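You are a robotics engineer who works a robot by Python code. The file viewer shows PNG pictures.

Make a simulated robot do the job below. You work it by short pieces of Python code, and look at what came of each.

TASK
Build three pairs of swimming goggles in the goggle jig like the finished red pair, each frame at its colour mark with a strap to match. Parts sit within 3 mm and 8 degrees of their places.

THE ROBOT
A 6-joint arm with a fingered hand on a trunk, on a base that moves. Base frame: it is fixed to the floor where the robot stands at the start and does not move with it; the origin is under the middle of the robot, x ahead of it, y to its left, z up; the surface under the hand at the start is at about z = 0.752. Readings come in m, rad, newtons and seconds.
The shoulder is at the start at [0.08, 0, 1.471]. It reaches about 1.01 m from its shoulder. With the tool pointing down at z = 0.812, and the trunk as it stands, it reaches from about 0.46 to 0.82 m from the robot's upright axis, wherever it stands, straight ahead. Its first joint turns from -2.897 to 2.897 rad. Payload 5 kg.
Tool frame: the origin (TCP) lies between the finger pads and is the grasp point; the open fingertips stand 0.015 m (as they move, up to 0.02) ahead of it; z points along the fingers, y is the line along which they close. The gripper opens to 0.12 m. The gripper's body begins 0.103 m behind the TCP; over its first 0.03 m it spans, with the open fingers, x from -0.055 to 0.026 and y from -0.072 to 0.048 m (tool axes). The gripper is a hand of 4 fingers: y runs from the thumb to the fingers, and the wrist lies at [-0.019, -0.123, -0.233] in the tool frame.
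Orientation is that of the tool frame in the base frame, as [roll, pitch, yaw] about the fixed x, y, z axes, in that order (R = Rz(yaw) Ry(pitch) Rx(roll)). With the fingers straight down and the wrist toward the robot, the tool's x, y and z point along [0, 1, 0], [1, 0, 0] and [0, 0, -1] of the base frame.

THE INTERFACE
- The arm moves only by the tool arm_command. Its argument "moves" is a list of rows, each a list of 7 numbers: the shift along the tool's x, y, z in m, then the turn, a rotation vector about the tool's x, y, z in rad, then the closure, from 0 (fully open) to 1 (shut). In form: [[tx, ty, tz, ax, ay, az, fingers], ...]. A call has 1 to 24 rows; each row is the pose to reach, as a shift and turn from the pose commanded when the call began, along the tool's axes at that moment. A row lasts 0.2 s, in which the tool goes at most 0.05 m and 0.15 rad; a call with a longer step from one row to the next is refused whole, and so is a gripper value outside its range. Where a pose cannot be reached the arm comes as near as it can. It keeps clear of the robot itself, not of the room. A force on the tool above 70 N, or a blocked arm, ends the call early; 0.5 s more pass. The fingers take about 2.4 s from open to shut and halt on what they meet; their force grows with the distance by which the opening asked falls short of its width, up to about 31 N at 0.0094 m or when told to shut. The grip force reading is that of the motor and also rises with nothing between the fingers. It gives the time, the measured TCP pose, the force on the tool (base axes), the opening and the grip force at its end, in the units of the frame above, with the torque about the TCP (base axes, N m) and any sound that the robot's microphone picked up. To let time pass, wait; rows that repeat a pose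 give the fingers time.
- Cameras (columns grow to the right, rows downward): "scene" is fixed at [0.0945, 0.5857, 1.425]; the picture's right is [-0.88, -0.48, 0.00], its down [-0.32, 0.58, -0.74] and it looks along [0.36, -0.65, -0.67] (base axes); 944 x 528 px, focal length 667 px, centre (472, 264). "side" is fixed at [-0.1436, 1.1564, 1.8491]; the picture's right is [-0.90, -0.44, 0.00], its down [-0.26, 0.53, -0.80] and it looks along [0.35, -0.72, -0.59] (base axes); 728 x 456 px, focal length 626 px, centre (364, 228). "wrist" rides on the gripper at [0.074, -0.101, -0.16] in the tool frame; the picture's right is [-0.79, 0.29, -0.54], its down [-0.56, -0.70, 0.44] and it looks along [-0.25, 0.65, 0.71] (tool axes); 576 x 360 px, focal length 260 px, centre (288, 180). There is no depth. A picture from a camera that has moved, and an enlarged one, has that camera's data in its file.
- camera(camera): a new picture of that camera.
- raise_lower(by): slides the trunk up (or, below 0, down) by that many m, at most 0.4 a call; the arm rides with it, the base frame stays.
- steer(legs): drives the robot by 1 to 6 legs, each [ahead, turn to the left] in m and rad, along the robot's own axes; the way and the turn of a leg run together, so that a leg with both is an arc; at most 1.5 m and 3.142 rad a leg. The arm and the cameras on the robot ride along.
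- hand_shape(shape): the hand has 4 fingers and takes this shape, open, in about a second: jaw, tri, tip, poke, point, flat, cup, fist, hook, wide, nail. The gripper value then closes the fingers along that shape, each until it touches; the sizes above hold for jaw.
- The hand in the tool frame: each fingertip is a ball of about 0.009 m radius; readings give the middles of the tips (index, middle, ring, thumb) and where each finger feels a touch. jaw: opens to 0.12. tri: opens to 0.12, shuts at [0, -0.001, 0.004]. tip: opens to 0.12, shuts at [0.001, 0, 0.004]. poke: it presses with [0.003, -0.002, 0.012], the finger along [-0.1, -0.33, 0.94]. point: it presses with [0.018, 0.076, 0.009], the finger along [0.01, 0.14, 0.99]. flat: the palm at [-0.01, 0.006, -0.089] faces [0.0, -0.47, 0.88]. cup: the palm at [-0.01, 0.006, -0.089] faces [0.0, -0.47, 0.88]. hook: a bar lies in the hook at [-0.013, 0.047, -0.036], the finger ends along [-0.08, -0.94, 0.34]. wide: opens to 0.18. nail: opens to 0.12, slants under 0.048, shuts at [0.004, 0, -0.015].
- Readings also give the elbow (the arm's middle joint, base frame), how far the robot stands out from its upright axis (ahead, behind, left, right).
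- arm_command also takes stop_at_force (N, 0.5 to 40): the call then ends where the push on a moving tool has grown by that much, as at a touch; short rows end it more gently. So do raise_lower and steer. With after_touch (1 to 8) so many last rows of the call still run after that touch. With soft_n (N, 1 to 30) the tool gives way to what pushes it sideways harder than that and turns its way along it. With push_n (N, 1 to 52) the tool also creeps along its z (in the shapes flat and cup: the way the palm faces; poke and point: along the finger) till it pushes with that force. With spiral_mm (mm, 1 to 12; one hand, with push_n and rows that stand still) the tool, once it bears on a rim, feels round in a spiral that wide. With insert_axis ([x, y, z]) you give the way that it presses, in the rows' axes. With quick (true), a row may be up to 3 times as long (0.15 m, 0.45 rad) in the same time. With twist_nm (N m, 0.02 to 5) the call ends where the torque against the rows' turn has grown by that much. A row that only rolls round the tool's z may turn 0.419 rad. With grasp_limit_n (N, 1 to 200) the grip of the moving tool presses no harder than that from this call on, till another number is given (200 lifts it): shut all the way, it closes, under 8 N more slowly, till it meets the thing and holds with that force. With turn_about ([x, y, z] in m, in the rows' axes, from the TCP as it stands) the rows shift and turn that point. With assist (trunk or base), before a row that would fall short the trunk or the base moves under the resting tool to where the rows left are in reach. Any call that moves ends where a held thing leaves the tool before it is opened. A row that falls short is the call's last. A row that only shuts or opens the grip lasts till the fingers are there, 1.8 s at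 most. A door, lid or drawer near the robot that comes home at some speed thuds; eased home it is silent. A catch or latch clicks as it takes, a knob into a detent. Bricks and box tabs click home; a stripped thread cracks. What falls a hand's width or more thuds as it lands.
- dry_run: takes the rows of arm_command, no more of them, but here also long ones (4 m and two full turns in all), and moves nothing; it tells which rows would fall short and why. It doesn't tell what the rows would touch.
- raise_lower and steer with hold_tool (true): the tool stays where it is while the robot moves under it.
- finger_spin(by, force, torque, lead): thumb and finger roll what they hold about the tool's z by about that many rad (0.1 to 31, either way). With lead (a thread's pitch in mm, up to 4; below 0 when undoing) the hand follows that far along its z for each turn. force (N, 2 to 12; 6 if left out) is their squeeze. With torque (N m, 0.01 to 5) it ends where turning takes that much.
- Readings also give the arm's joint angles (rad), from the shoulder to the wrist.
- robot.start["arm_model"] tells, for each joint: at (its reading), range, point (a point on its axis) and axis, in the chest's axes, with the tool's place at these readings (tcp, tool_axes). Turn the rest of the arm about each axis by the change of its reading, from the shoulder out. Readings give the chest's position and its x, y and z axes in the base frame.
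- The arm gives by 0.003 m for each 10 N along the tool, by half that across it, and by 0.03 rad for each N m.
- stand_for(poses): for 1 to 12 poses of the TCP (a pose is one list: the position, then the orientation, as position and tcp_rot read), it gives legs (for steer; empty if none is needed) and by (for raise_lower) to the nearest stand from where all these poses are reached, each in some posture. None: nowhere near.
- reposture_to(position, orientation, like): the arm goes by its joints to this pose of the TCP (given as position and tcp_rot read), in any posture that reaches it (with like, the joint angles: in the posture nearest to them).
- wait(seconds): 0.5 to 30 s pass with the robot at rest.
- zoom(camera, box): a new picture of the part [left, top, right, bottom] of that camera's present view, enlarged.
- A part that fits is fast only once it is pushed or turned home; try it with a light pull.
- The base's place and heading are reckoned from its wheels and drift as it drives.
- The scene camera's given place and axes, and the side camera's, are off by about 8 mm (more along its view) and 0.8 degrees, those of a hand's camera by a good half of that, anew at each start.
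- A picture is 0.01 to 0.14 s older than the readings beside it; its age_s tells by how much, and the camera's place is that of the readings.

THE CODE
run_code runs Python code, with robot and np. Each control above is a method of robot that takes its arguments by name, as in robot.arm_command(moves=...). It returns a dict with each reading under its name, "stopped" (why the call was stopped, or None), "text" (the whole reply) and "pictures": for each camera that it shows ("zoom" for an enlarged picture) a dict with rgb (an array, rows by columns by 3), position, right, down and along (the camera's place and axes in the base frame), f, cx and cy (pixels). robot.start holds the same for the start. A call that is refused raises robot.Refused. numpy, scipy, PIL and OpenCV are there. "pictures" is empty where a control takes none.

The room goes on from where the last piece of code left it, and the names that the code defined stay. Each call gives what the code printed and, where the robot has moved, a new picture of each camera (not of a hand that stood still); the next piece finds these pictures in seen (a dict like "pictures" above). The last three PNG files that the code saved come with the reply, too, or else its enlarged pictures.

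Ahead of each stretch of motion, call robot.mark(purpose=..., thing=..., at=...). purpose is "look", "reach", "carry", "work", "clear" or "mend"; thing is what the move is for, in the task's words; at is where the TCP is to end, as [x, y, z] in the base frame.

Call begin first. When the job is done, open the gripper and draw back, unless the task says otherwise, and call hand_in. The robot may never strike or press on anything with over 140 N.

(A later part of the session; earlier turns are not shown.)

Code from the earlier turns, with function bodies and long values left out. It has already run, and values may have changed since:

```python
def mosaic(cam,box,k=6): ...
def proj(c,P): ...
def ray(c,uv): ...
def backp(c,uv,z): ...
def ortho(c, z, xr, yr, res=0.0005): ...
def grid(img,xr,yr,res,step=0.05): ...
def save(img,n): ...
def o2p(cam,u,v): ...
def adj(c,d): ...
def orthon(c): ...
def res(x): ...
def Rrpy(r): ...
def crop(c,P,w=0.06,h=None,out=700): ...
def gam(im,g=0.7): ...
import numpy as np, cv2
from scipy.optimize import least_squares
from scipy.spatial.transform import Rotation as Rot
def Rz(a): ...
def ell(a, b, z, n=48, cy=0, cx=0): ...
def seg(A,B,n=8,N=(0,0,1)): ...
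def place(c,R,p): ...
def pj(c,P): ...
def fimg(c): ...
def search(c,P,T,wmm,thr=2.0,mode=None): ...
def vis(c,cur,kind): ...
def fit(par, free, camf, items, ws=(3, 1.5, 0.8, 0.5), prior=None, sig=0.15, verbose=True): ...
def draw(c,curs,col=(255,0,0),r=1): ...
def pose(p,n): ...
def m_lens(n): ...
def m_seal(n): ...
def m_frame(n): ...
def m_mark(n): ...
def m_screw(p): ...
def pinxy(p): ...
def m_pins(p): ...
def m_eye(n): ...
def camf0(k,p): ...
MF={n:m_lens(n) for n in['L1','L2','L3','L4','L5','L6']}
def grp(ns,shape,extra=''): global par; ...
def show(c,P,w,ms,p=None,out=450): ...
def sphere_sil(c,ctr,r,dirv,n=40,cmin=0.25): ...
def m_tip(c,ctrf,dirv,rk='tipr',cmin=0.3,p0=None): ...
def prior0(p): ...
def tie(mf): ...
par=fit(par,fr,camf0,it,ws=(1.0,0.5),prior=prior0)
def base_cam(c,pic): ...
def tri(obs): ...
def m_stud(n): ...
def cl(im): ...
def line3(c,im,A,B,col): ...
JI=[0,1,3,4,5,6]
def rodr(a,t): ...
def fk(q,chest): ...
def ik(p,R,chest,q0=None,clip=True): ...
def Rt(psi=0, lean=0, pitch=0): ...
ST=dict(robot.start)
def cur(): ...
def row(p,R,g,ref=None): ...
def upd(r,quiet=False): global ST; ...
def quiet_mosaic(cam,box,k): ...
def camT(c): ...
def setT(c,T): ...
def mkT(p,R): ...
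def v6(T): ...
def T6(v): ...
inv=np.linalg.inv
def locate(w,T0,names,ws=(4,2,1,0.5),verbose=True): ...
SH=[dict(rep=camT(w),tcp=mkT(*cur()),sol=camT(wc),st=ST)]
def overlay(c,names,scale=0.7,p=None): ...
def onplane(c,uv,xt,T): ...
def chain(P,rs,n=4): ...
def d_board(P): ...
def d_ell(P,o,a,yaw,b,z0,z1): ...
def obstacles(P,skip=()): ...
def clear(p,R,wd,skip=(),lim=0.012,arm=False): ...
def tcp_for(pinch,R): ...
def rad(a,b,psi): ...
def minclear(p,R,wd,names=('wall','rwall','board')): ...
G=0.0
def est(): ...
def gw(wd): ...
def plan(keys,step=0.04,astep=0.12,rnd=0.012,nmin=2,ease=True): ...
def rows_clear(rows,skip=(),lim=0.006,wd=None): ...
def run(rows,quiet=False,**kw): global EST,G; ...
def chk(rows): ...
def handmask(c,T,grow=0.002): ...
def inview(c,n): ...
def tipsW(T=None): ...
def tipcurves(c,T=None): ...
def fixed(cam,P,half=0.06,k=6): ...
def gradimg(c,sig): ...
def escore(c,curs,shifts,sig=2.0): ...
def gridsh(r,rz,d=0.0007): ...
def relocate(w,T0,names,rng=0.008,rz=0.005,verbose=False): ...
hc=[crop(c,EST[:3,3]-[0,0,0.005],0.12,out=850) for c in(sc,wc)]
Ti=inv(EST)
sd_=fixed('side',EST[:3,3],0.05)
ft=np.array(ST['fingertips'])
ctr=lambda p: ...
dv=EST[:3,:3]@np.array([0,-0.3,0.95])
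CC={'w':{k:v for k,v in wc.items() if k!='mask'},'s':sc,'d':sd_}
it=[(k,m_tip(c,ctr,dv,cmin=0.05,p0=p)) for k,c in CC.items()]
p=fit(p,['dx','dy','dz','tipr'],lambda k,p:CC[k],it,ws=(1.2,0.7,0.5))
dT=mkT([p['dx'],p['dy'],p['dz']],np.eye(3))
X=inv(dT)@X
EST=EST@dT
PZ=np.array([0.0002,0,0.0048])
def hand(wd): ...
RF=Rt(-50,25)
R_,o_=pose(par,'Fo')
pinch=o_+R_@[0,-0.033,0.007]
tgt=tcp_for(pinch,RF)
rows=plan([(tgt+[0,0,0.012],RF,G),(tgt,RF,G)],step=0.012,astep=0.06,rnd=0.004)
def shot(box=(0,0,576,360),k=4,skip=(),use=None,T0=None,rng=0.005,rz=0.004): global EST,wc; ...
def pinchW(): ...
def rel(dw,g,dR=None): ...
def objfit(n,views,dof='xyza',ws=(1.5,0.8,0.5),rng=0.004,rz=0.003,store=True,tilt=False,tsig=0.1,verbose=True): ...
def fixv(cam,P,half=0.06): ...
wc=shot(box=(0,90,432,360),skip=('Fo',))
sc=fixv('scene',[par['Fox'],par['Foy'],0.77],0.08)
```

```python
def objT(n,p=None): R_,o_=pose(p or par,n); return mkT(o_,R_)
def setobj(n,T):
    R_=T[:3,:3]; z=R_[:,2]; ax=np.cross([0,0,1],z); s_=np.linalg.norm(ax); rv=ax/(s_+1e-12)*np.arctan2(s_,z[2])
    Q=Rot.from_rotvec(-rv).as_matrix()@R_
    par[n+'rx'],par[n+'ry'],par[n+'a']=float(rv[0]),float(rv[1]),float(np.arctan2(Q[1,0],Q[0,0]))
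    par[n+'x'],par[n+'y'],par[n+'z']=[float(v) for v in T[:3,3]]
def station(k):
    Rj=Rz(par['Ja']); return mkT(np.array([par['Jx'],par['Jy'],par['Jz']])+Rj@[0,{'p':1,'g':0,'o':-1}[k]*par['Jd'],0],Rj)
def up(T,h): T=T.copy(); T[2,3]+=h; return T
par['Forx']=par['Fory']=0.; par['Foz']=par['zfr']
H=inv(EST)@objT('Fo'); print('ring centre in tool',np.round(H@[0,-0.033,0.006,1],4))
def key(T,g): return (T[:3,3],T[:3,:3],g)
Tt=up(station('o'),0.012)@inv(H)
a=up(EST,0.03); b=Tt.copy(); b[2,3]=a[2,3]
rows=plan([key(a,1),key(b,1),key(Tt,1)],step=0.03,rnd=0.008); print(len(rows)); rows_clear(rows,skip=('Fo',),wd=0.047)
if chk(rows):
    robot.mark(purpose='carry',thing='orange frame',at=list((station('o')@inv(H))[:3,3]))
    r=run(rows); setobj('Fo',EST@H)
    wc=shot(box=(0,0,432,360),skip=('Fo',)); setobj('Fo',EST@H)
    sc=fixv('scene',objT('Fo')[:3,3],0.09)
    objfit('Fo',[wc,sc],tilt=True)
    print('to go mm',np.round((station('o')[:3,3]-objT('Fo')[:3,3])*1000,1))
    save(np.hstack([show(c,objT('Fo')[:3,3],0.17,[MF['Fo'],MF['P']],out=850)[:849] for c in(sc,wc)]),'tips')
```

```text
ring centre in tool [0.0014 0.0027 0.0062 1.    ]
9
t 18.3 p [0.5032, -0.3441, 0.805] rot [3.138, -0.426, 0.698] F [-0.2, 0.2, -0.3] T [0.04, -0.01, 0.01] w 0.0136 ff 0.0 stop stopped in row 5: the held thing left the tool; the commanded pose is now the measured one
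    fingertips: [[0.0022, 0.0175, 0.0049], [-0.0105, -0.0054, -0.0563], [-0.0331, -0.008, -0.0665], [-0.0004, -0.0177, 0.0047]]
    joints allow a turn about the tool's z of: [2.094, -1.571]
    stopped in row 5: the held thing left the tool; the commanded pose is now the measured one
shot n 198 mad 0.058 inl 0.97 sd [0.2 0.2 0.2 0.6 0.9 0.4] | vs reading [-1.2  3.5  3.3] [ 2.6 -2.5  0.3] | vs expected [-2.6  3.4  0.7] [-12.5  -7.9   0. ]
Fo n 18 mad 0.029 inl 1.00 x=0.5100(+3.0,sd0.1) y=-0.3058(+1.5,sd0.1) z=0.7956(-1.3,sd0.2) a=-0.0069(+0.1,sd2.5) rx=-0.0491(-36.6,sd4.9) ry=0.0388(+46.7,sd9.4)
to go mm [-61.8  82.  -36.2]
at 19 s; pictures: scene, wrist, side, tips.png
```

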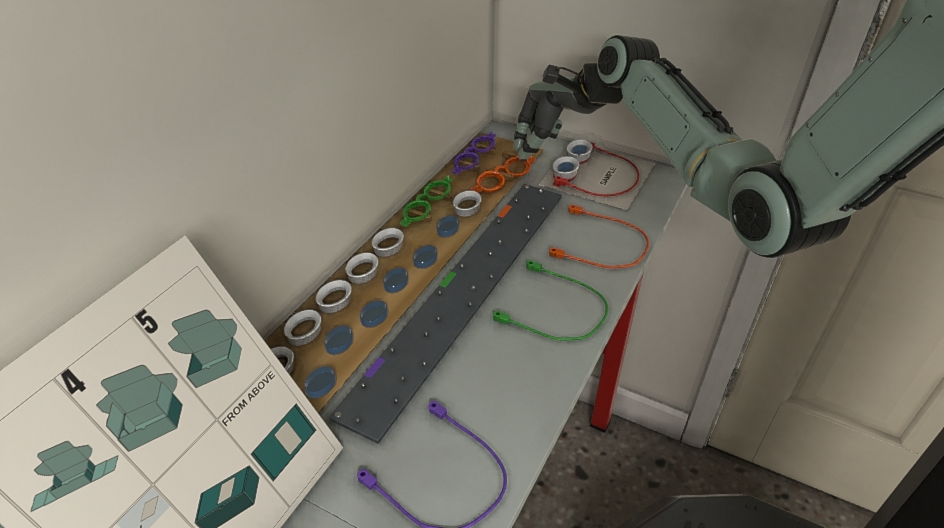

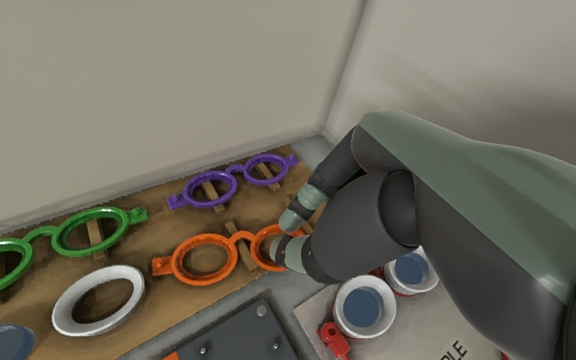

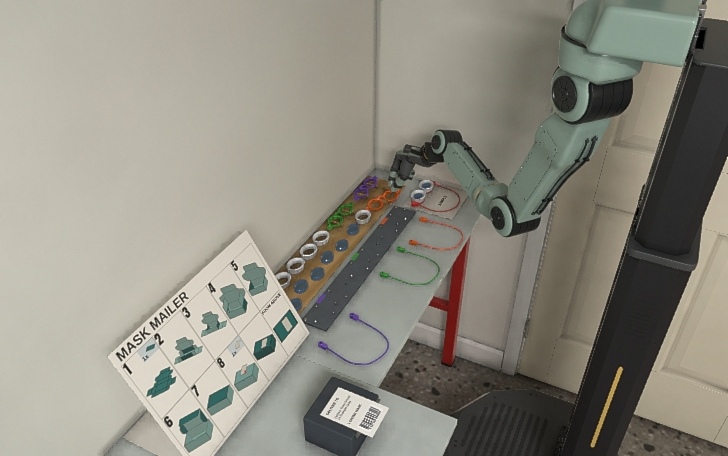

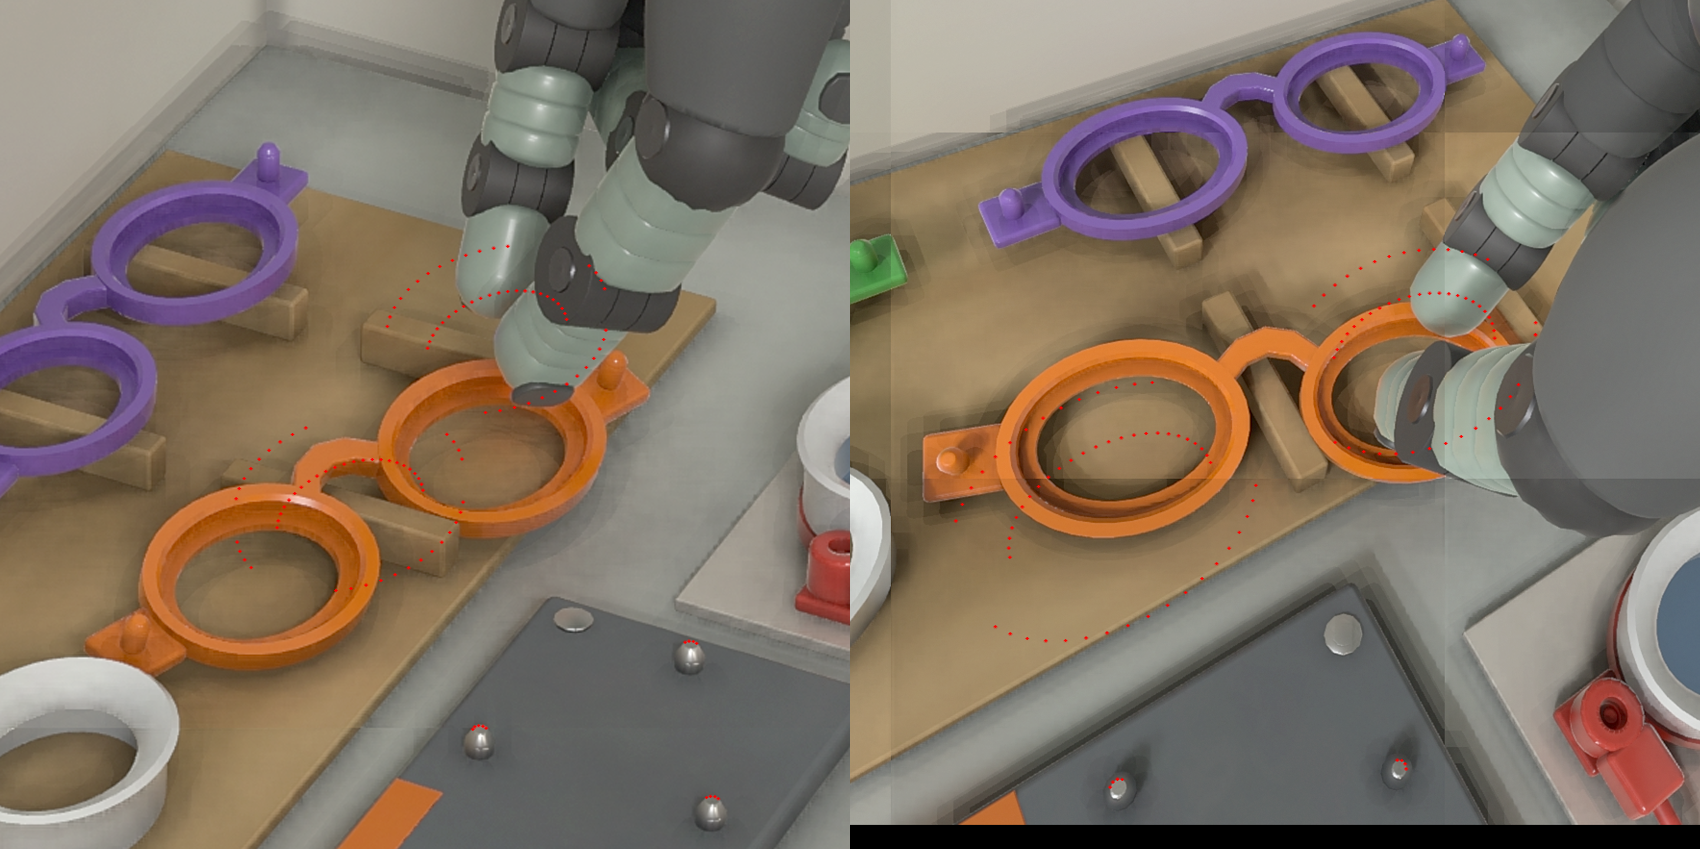

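```python
sc=fixv('scene',[0.53,-0.29,0.77],0.13)
cs=crop(sc,objT('Fo')[:3,3],0.17,out=850); cw=crop(wc,objT('Fo')[:3,3],0.17,out=850)
A=tri([(cs,(261,565)),(cw,(272,437))]); B=tri([(cs,(492,443)),(cw,(560,392))]); print(A,B)
A=A[0];B=B[0]; d=(A-B)/np.linalg.norm(A-B); print(np.linalg.norm(A-B),d)
xx=np.cross(d,[0,0,1]); xx/=np.linalg.norm(xx); R_=np.stack([xx,d,np.cross(xx,d)],1)
setobj('Fo',mkT((A+B)/2-R_[:,2]*0.0056,R_))
objfit('Fo',[wc,sc],tilt=True,ws=(2,1,0.7,0.5))
objfit('S6',[wc,sc],dof='xya',store=False); objfit('Fp',[wc,sc],dof='xya',store=False)
save(np.hstack([show(c,objT('Fo')[:3,3]+[0,0.03,0],0.22,[MF['Fo'],MF['S6']],out=850)[:849] for c in(sc,wc)]),'tips')
print(np.round(objT('Fo')@np.array([[0,0.075,0,1],[0,0.033,0,1],[0,0,0,1],[0,-0.033,0,1],[0,-0.075,0,1],[0.021,0.033,0,1],[-0.021,0.033,0,1]]).T,4).T)
```

```text
(array([ 0.5337, -0.2815,  0.7687]), [array([0.8, 0.4]), array([-0.4, -0.7])]) (array([ 0.512 , -0.3434,  0.769 ]), [array([-0.3, -0.1]), array([0.2, 0.2])])
0.06559413083500687 [ 0.33082228  0.94368199 -0.00457358]
Fo n 83 mad 0.098 inl 0.82 x=0.5256(+2.7,sd0.1) y=-0.3148(-2.4,sd0.1) z=0.7658(+2.6,sd0.1) a=-0.3412(-4.0,sd1.8) rx=-0.0213(-17.0,sd2.2) ry=0.0216(+20.1,sd2.9)
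S6 n 120 mad 0.037 inl 0.99 x=0.5405(+0.0,sd0.0) y=-0.2078(-0.1,sd0.0) a=0.0341(-5.3,sd3.9)
Fp n 156 mad 0.074 inl 0.94 x=0.6016(-0.0,sd0.0) y=-0.3485(+0.0,sd0.0) a=0.0018(-1.3,sd0.7)
[[ 0.5506 -0.2442  0.7638  1.    ]
 [ 0.5366 -0.2837  0.7649  1.    ]
 [ 0.5256 -0.3148  0.7658  1.    ]
 [ 0.5145 -0.3459  0.7667  1.    ]
 [ 0.5005 -0.3855  0.7679  1.    ]
 [ 0.5564 -0.2908  0.7646  1.    ]
 [ 0.5168 -0.2767  0.7652  1.    ]]
at 19 s; pictures: tips.png
```

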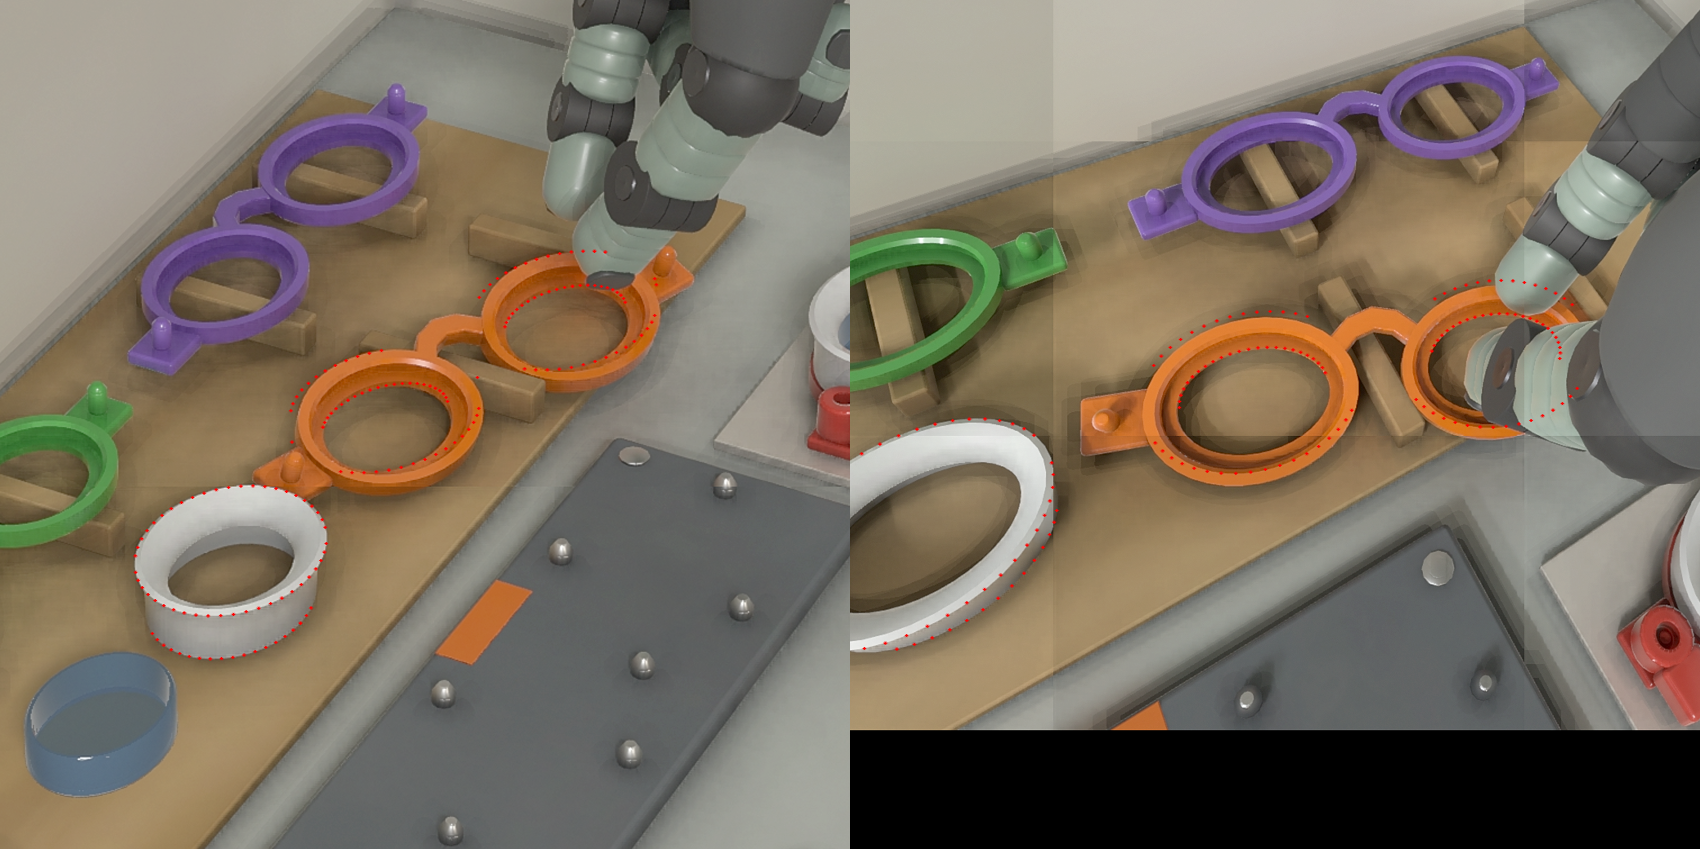

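```python
best=[]
keep=dict(par)
for ry in(-0.2,-0.1,0,0.1,0.2,0.3):
    for rx in(-0.06,0,0.06):
        R_=Rz(-0.34)@Rot.from_euler('xy',[rx,ry]).as_matrix()
        setobj('Fo',mkT((A+B)/2-R_[:,2]*0.0056,R_))
        p=objfit('Fo',[wc,sc],tilt=True,ws=(1.2,0.8,0.5),rng=0,store=False,verbose=False)
        best.append((p['_n']*p['_in'],rx,ry,p))
best.sort(key=lambda t:-t[0]); print([(round(b[0]),b[1],b[2]) for b in best[:6]])
setobj('Fo',objT('Fo',best[0][3])); objfit('Fo',[wc,sc],tilt=True,rng=0)
save(np.hstack([show(c,objT('Fo')[:3,3]+[0,0.0,0],0.15,[MF['Fo'],MF['S6']],out=850)[:849] for c in(sc,wc)]),'tips')
print(np.round(objT('Fo')@np.array([[0,0.075,0,1],[0,0.033,0,1],[0,0,0,1],[0,-0.033,0,1],[0,-0.075,0,1],[0.021,0.033,0,1],[-0.021,0.033,0,1]]).T,4).T)
```

```text
[(66, 0, -0.2), (65, -0.06, -0.2), (56, 0.06, -0.2), (52, 0.06, -0.1), (50, -0.06, 0.2), (48, 0, -0.1)]
Fo n 109 mad 0.078 inl 0.93 x=0.5250(+0.5,sd0.0) y=-0.3145(-1.2,sd0.1) z=0.7631(-0.6,sd0.1) a=-0.3302(+6.0,sd1.2) rx=-0.1151(-5.9,sd1.7) ry=-0.2802(-20.8,sd3.2)
[[ 0.5495 -0.2437  0.7618  1.    ]
 [ 0.5358 -0.2834  0.7625  1.    ]
 [ 0.525  -0.3145  0.7631  1.    ]
 [ 0.5142 -0.3457  0.7637  1.    ]
 [ 0.5005 -0.3854  0.7644  1.    ]
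 [ 0.5547 -0.2898  0.7688  1.    ]
 [ 0.5168 -0.2769  0.7563  1.    ]]
at 19 s; pictures: tips.png
```

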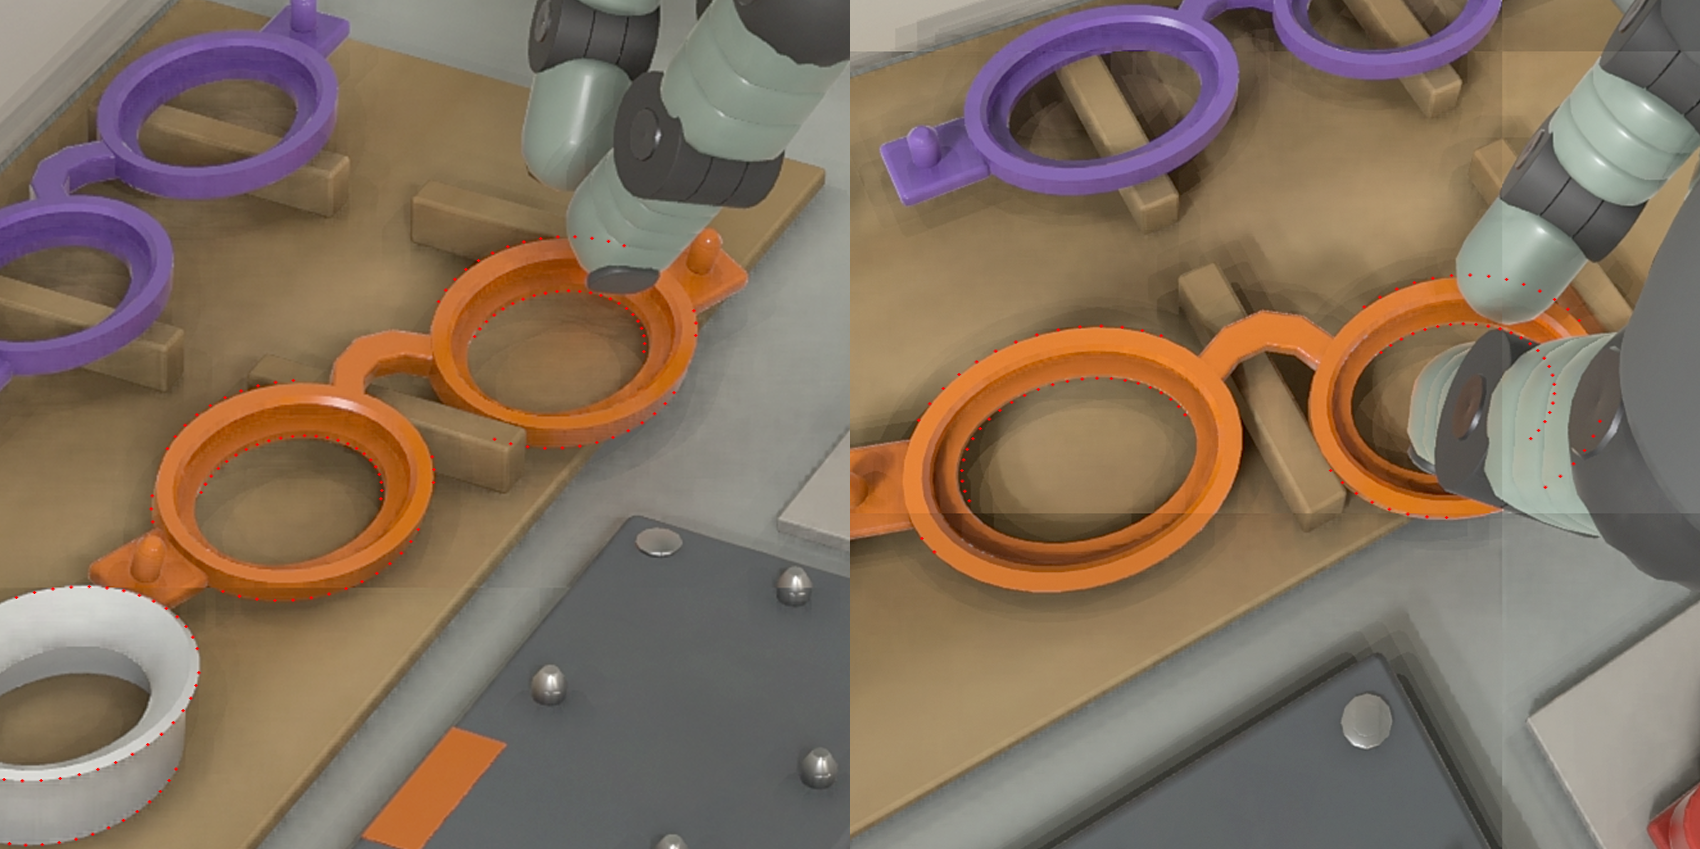

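```python
PZ=np.array([0.0007,0.0018,0.0048])
TF=objT('Fo')
def gin(h,lean):   # TCP pose in the frame's own axes for the pinch between the two rings
    R_=Rt(-90,lean); return mkT(np.array([0,0,h])-R_@PZ,R_)
for lean in(8,15):
    Tg=TF@gin(0.004,lean); Tp=up(station('o'),0.006)@gin(0.004,lean)
    for nm,T in(('pick',Tg),('place',Tp),('Fg',objT('Fg')@gin(0.007,lean+17)),('Fp',objT('Fp')@gin(0.007,lean+17)),('Jg',up(station('g'),0.003)@gin(0.007,lean+17)),('Jp',up(station('p'),0.003)@gin(0.007,lean+17))):
        q,e,m=ik(T[:3,3],T[:3,:3],np.array(ST['chest position']),np.array(ST['joint angles'])[JI])
        pts=fk(q,np.array(ST['chest position']))[2]
        print(lean,nm,chk([row(T[:3,3],T[:3,:3],0.7,est())]),np.round(q,2),round(m,2),'elbow',np.round(pts[2],2),'wrist',np.round(pts[4],2),clear(T[:3,3],T[:3,:3],0.034,skip=('Fo','Fg','Fp'),lim=0.03))
print(ST['joint angles'])
```

```text
8 pick True [ 0.3   0.34  1.27 -0.71 -1.27  1.85] 0.74 elbow [ 0.13 -0.05  1.  ] wrist [ 0.45 -0.15  0.97] surf/thb:0.9 pins/rng:25.2 S6/thb:28.7
8 place True [ 0.22  0.15  1.61 -0.6  -1.48  1.36] 0.52 elbow [ 0.06 -0.02  0.97] wrist [ 0.39 -0.1   1.  ] surf/thb:0.0 pins/thb:13.2
8 Fg True [ 0.1   0.36  1.26 -0.65 -1.2   1.73] 0.81 elbow [ 0.14 -0.02  1.  ] wrist [ 0.48 -0.05  0.98] surf/thb:7.4 S6/rng:14.8 wall/cam:18.9
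8 Fp True [ 0.41  0.49  1.05 -0.54 -0.96  1.49] 1.01 elbow [ 0.17 -0.09  1.03] wrist [ 0.48 -0.22  0.98] surf/thb:7.4 wall/cam:18.4
8 Jg True [-0.25 -0.01  1.73 -0.73 -1.5   1.93] 0.51 elbow [-0.    0.01  0.96] wrist [0.33 0.09 0.98] surf/thb:-0.2 pins/thb:11.7
8 Jp True [-0.66  0.2   1.48 -0.77 -1.75  2.26] 0.26 elbow [0.06 0.07 0.98] wrist [0.33 0.28 0.98] surf/thb:-0.2 pins/thb:11.7
15 pick True [ 0.3   0.27  1.31 -0.75 -1.16  1.95] 0.85 elbow [ 0.1  -0.05  0.99] wrist [ 0.43 -0.15  0.95] surf/thb:0.8 pins/rng:18.1 S6/thb:27.8
15 place True [ 0.24  0.09  1.67 -0.58 -1.37  1.42] 0.63 elbow [ 0.04 -0.02  0.97] wrist [ 0.37 -0.1   0.99] surf/thb:-0.1 pins/thb:12.8
15 Fg True [ 0.11  0.3   1.3  -0.67 -1.09  1.82] 0.92 elbow [ 0.12 -0.02  0.99] wrist [ 0.46 -0.05  0.96] surf/thb:7.3 S6/rng:7.9 L6/rng:24.0
15 Fp True [ 0.42  0.43  1.1  -0.52 -0.85  1.55] 1.07 elbow [ 0.15 -0.09  1.02] wrist [ 0.46 -0.22  0.96] surf/thb:7.3
15 Jg True [-0.26 -0.07  1.75 -0.78 -1.39  2.05] 0.62 elbow [-0.03  0.    0.96] wrist [0.3  0.09 0.96] surf/thb:-0.2 pins/thb:10.9
15 Jp True [-0.69  0.15  1.49 -0.83 -1.68  2.37] 0.33 elbow [0.04 0.06 0.97] wrist [0.3  0.28 0.96] surf/thb:-0.2 pins/thb:10.9 Ep2/rng:25.5
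[0.714, 0.281, 0.0, 1.459, 0.269, -1.025, 0.251]
at 19 s; pictures: scene, wrist, side
```

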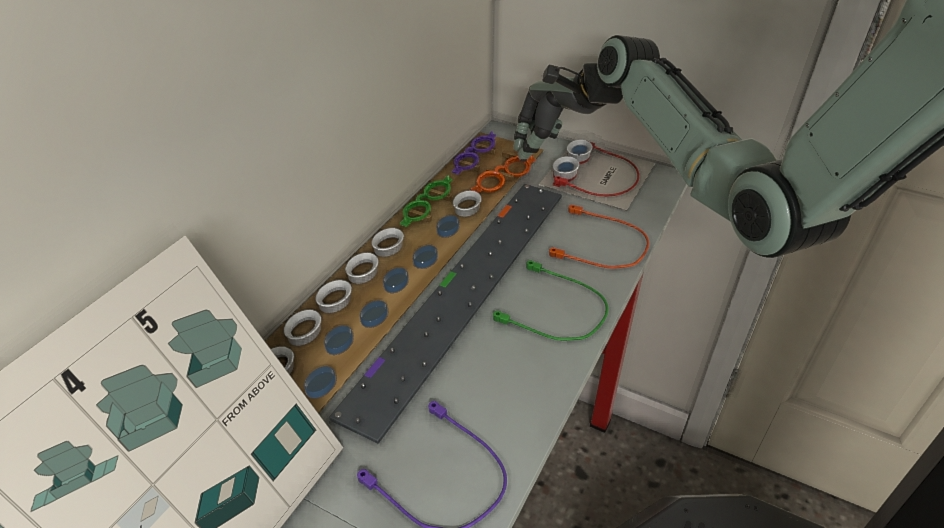

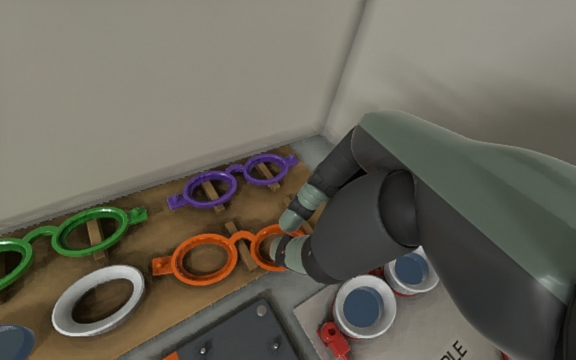

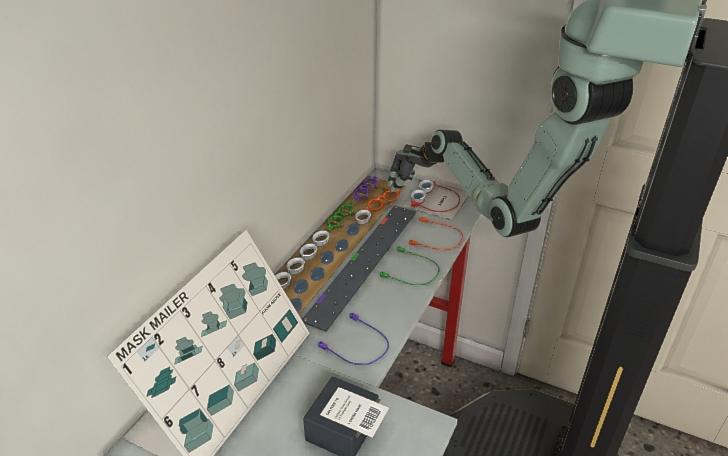

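```python
G=gw(0.016)
Tg=TF@gin(0.0045,8); Th=TF@gin(0.024,8)
rows=plan([key(Th,gw(0.034))],step=0.02,astep=0.13); print(len(rows)); rows_clear(rows,lim=0.008)
if chk(rows):
    robot.mark(purpose='mend',thing='orange frame',at=list(Tg[:3,3]))
    r=run(rows)
    wc=shot(box=(0,0,432,360))
    print('pinch in frame axes mm',np.round((inv(TF)@np.append(pinchW(),1))[:3]*1000,1))
    sc=fixv('scene',TF[:3,3],0.08)
    save(np.hstack([show(c,TF[:3,3]+[0,0,0.01],0.14,tipcurves(c)+[MF['Fo']],out=850)[:849] for c in(sc,wc)]),'tips')
```

```text
10
  row 9 / 10 Fo/thb:7.4
  row 10 / 10 Fo/thb:6.8
t 21.0 p [0.5176, -0.3095, 0.7877] rot [3.117, -0.446, -0.325] F [0.3, 0.7, 0.2] T [-0.01, -0.01, -0.03] w 0.0316 ff 0.1 stop None
    fingertips: [[0.0005, 0.0262, 0.0058], [-0.0106, -0.0034, -0.0542], [-0.0331, -0.008, -0.0665], [-0.0001, -0.027, 0.0033]]
    joints allow a turn about the tool's z of: [1.571, -1.222]
shot n 137 mad 0.063 inl 0.94 sd [0.2 0.2 0.2 1.  1.  0.4] | vs reading [3.  0.9 1.4] [ 2.2 -1.8  2.1] | vs expected [ 4.1  0.6 -0.9] [-3.3 -4.2 -0.6]
pinch in frame axes mm [ 3.3  1.9 22.1]
at 21 s; pictures: scene, wrist, side, tips.png
```

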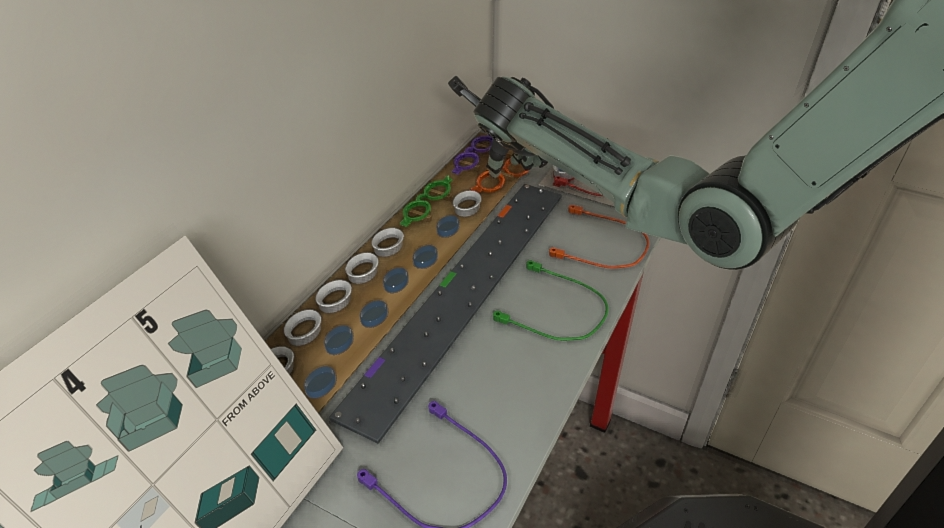

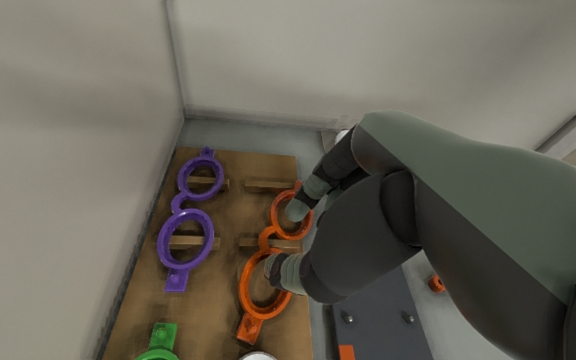

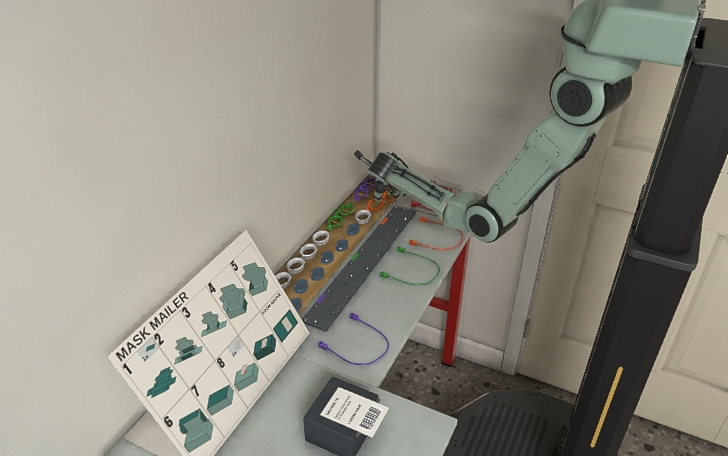

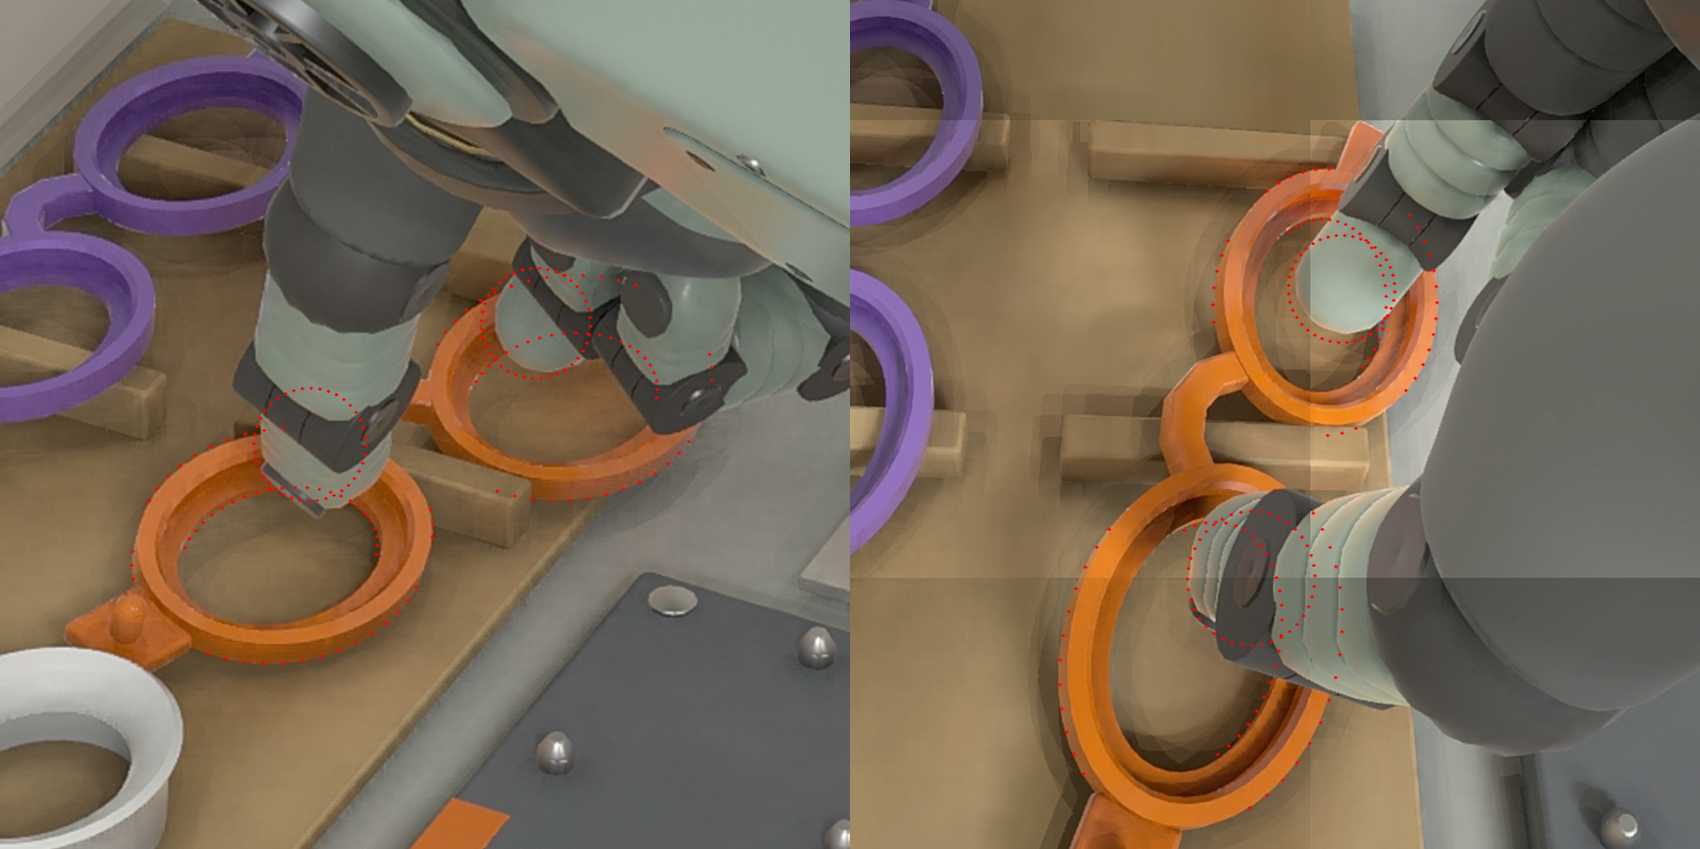

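```python
def solveXY(verbose=True):
    def rf(x):
        Xn=X@T6(x[:6]); Y=T6(x[6:12]); r=[]
        for s_ in SH:
            T=s_['sol']@inv(Xn); Tm=Y@s_['tcp']
            r+=list((T[:3,3]-Tm[:3,3])/0.0007)+list(Rot.from_matrix(T[:3,:3]@Tm[:3,:3].T).as_rotvec()/0.003)
        r+=list(x[:3]/0.006)+list(x[3:6]/0.01)+list(x[6:9]/0.004)+list(x[9:12]/0.004)
        return np.array(r)
    s_=least_squares(rf,np.zeros(12),x_scale=1e-3); sd=np.sqrt(np.diag(inv(s_.jac.T@s_.jac)))
    Xn=X@T6(s_.x[:6])
    if verbose:
        print('new tool origin in old tool axes (mm, mrad)',np.round(v6(X@inv(Xn))*1000,1),'Y',np.round(s_.x[6:]*1000,1),'sd',np.round(sd*1000,1)); print(np.round(rf(s_.x)[:-12].reshape(-1,6),1))
    return Xn,T6(s_.x[6:12])
Xn,Y=solveXY()
sd_=fixed('side',EST[:3,3],0.05)
ft=np.array(ST['fingertips'])
p=dict(par); p.update(dx=-0.0015,dy=0.001,dz=0.,tipr=0.0085)
ctr=lambda p:EST[:3,:3]@(ft[0]+[p['dx'],p['dy'],p['dz']])+EST[:3,3]
dv=EST[:3,:3]@np.array([0.2,-0.3,0.95])
CC={'w':{k:v for k,v in wc.items() if k!='mask'},'s':{k:v for k,v in sc.items() if k!='mask'},'d':sd_}
for c in CC.values(): fimg(c)
it=[(k,m_tip(c,ctr,dv,cmin=0.1,p0=p)) for k,c in CC.items()]
p=fit(p,['dx','dy','dz','tipr'],lambda k,p:CC[k],it,ws=(1.2,0.7,0.5))
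print([round(p[k]*1000,2) for k in('dx','dy','dz','tipr')],p['_sd'])
save(np.hstack([show(CC[k],ctr(p),0.05,[m],p=p,out=500)[:499] for k,m in it]),'tips')
```

```text
new tool origin in old tool axes (mm, mrad) [-0.4  2.4 -1.3 -2.7 -2.1  0.2] Y [ 2.5 -0.9  2.3 -0.2 -1.3  0.1] sd [0.8 1.2 1.9 1.8 2.  2.4 1.7 1.7 2.1 1.6 1.8 2.2]
[[ 0.8 -0.8 -0.6 -0.6 -0.5 -0.1]
 [ 1.8  0.2 -2.6 -1.  -1.7 -0. ]
 [-0.8  0.4  1.6  0.3  0.3 -0.6]
 [ 1.1 -2.2  0.8  1.9  0.9  1.2]
 [-2.6  2.7  1.8 -0.1 -0.4 -0.4]
 [-0.3 -0.3 -0.9  0.3  0.8  0.2]]
n 46 mad mm 0.036 inl 0.98
[np.float64(-0.56), np.float64(1.75), np.float64(-0.93), np.float64(8.79)] {'dx': np.float64(4.48172490131905e-05), 'dy': np.float64(0.00012175699529074564), 'dz': np.float64(0.00013057991231704534), 'tipr': np.float64(7.916659047778357e-05)}
at 21 s; pictures: tips.png
```

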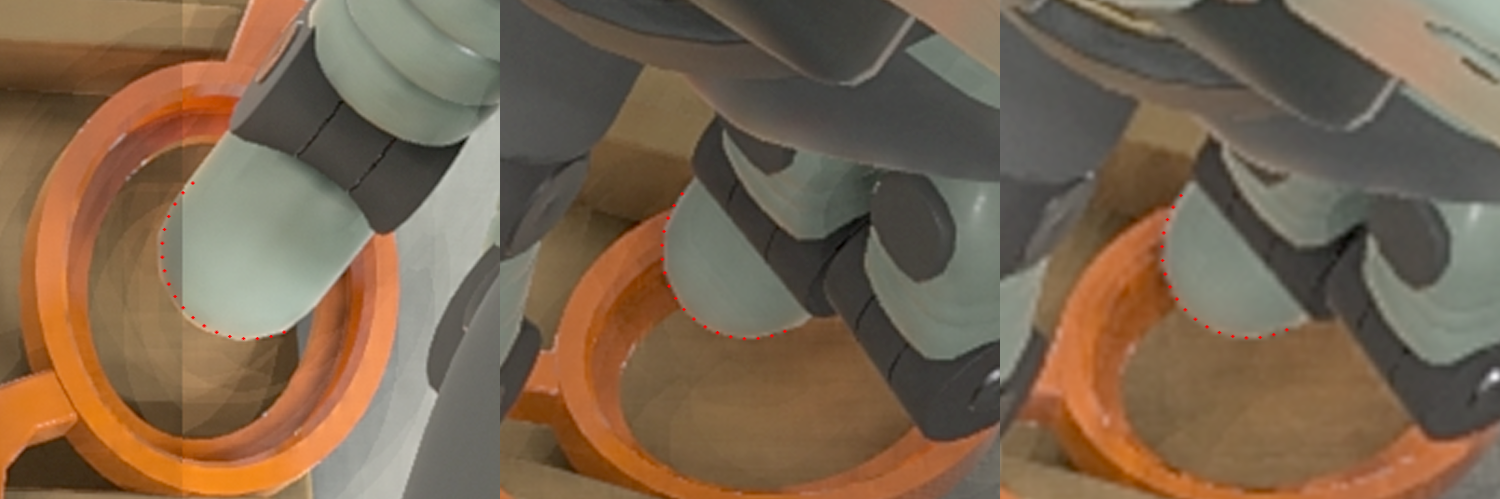

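```python
dT=T6(np.array([-0.0005,0.0021,-0.0010,-0.0025,-0.002,0.0002])); X=inv(dT)@X; EST=EST@dT
PZ=np.array([0.0003,0,0.0045])
Tg=TF@gin(0.004,8)
mid=TF@gin(0.014,8)
rows=plan([key(mid,G),key(Tg,G)],step=0.005,rnd=0.002); print(len(rows))
r=run(rows,stop_at_force=4)
wc=shot(box=(144,90,432,360))
print('pinch in frame axes mm',np.round((inv(TF)@np.append(pinchW(),1))[:3]*1000,1))
objfit('Fo',[wc],tilt=True,rng=0,store=False)
```

```text
6
t 22.4 p [0.5195, -0.3142, 0.7702] rot [3.125, -0.44, -0.325] F [-1.0, 1.3, 3.6] T [0.13, -0.05, 0.0] w 0.0324 ff 0.0 stop None
    fingertips: [[0.0005, 0.0262, 0.0058], [-0.0106, -0.0034, -0.0542], [-0.0331, -0.008, -0.0665], [-0.0001, -0.027, 0.0033]]
    touch: [-, -, -, [-0.0068, -0.0296, 0.014]]
    joints allow a turn about the tool's z of: [1.571, -1.047]
shot n 120 mad 0.059 inl 0.96 sd [0.3 0.2 0.2 1.1 1.3 0.5] | vs reading [ 1.8 -0.3  3.3] [ 1.7 -1.7 -0.5] | vs expected [-0.6 -1.2  2.6] [ 5.  -0.7  0.3]
pinch in frame axes mm [ 0.7 -1.4  6.5]
Fo n 33 mad 0.044 inl 0.94 x=0.5251(+0.1,sd0.1) y=-0.3146(-0.0,sd0.2) z=0.7623(-0.8,sd0.5) a=-0.3300(+0.2,sd1.4) rx=-0.1282(-13.1,sd7.3) ry=-0.2625(+17.7,sd14.3)
at 22 s; pictures: scene, wrist, side, 366_zoom.png, 367_zoom.png, 368_zoom.png
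```

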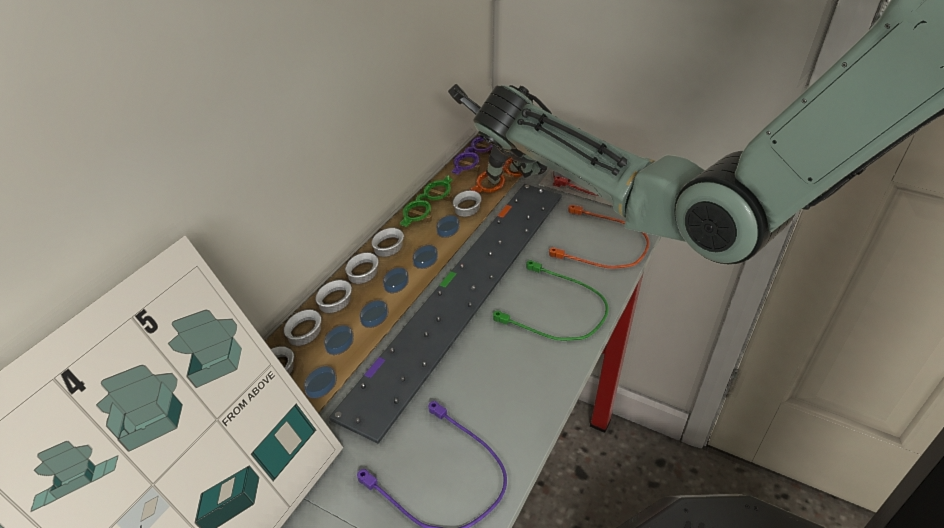

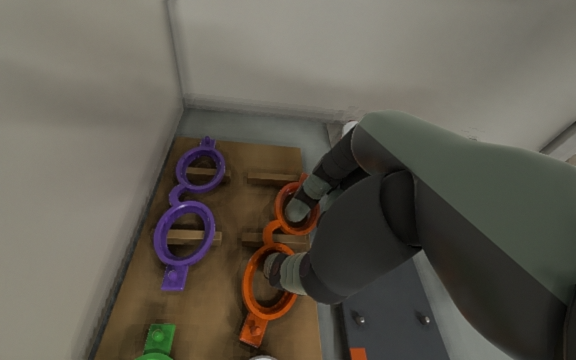

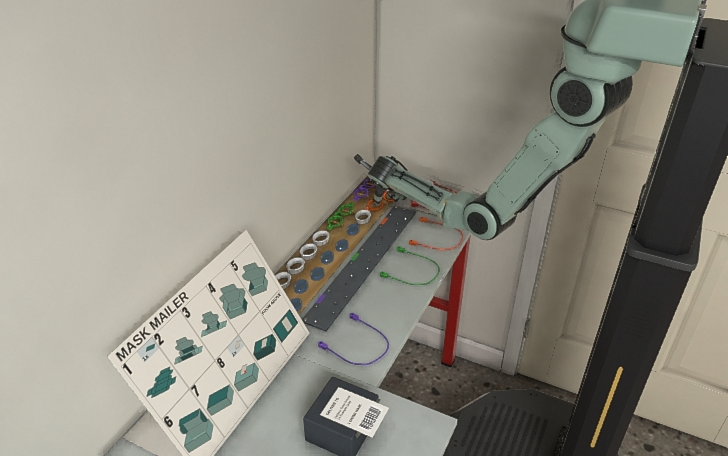

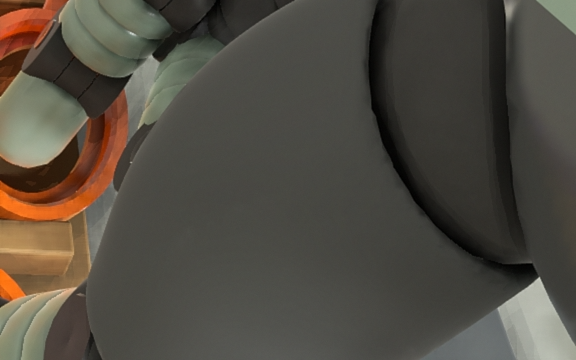

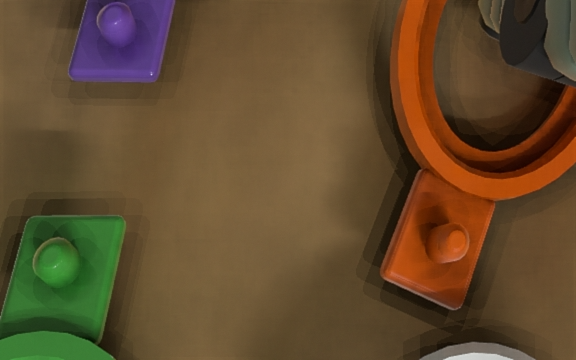

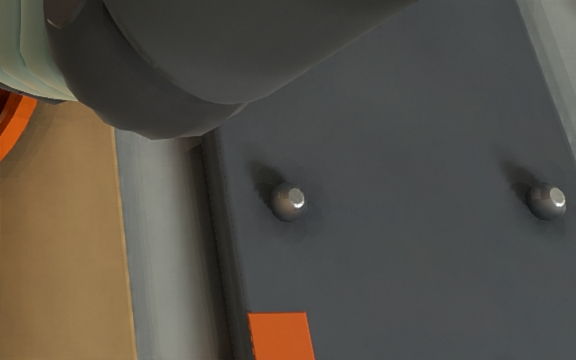

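```python
r=run([rel([0,0,0.0004],gw(0.030)),rel([0,0,0.0004],1.0)],grasp_limit_n=8)
def view(P,w=0.14,ms=(),out=850,cams_=('scene',),name='tips'):
    ims=[]
    for c in [fixed(k,P,w*0.6) if isinstance(k,str) else k for k in cams_]+[wc]:
        ims.append(show(c,P,w,list(ms),out=out)[:out-1])
    save(np.hstack(ims),name)
wc=shot(box=(144,90,432,360),skip=('Fo',))
sc=fixv('scene',TF[:3,3],0.08)
objfit('Fo',[wc,sc],tilt=True,rng=0.003,rz=0.002)
print('pinch in frame axes mm',np.round((inv(objT('Fo'))@np.append(pinchW(),1))[:3]*1000,1))
view(objT('Fo')[:3,3],0.14,[MF['Fo']],cams_=(sc,))
```

```text
t 23.5 p [0.5189, -0.3144, 0.77] rot [3.123, -0.44, -0.324] F [-0.9, 2.2, 3.4] T [0.05, -0.01, 0.01] w 0.0258 ff 5.4 stop None
    fingertips: [[0.0015, 0.0191, 0.0038], [-0.0109, -0.0041, -0.0634], [-0.0329, -0.0072, -0.0741], [0.0009, -0.0205, 0.003]]
    touch: [[0.0028, 0.0131, 0.0081], -, -, [-0.0011, -0.0175, 0.009]]
    joints allow a turn about the tool's z of: [1.571, -1.047]
shot n 89 mad 0.041 inl 0.94 sd [0.5 0.2 0.2 1.4 2.  0.6] | vs reading [2.5 0.  2.9] [ 2.6  0.1 -2.5] | vs expected [ 0.1  0.2 -0.9] [-0.8  2.4 -1.9]
Fo n 71 mad 0.076 inl 0.89 x=0.5256(+0.6,sd0.0) y=-0.3156(-1.0,sd0.1) z=0.7634(+0.3,sd0.1) a=-0.3201(+10.0,sd0.9) rx=-0.1229(-7.8,sd2.0) ry=-0.2653(+14.9,sd4.4)
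pinch in frame axes mm [-0.5 -0.5  6. ]
at 24 s; pictures: scene, wrist, side, tips.png
```

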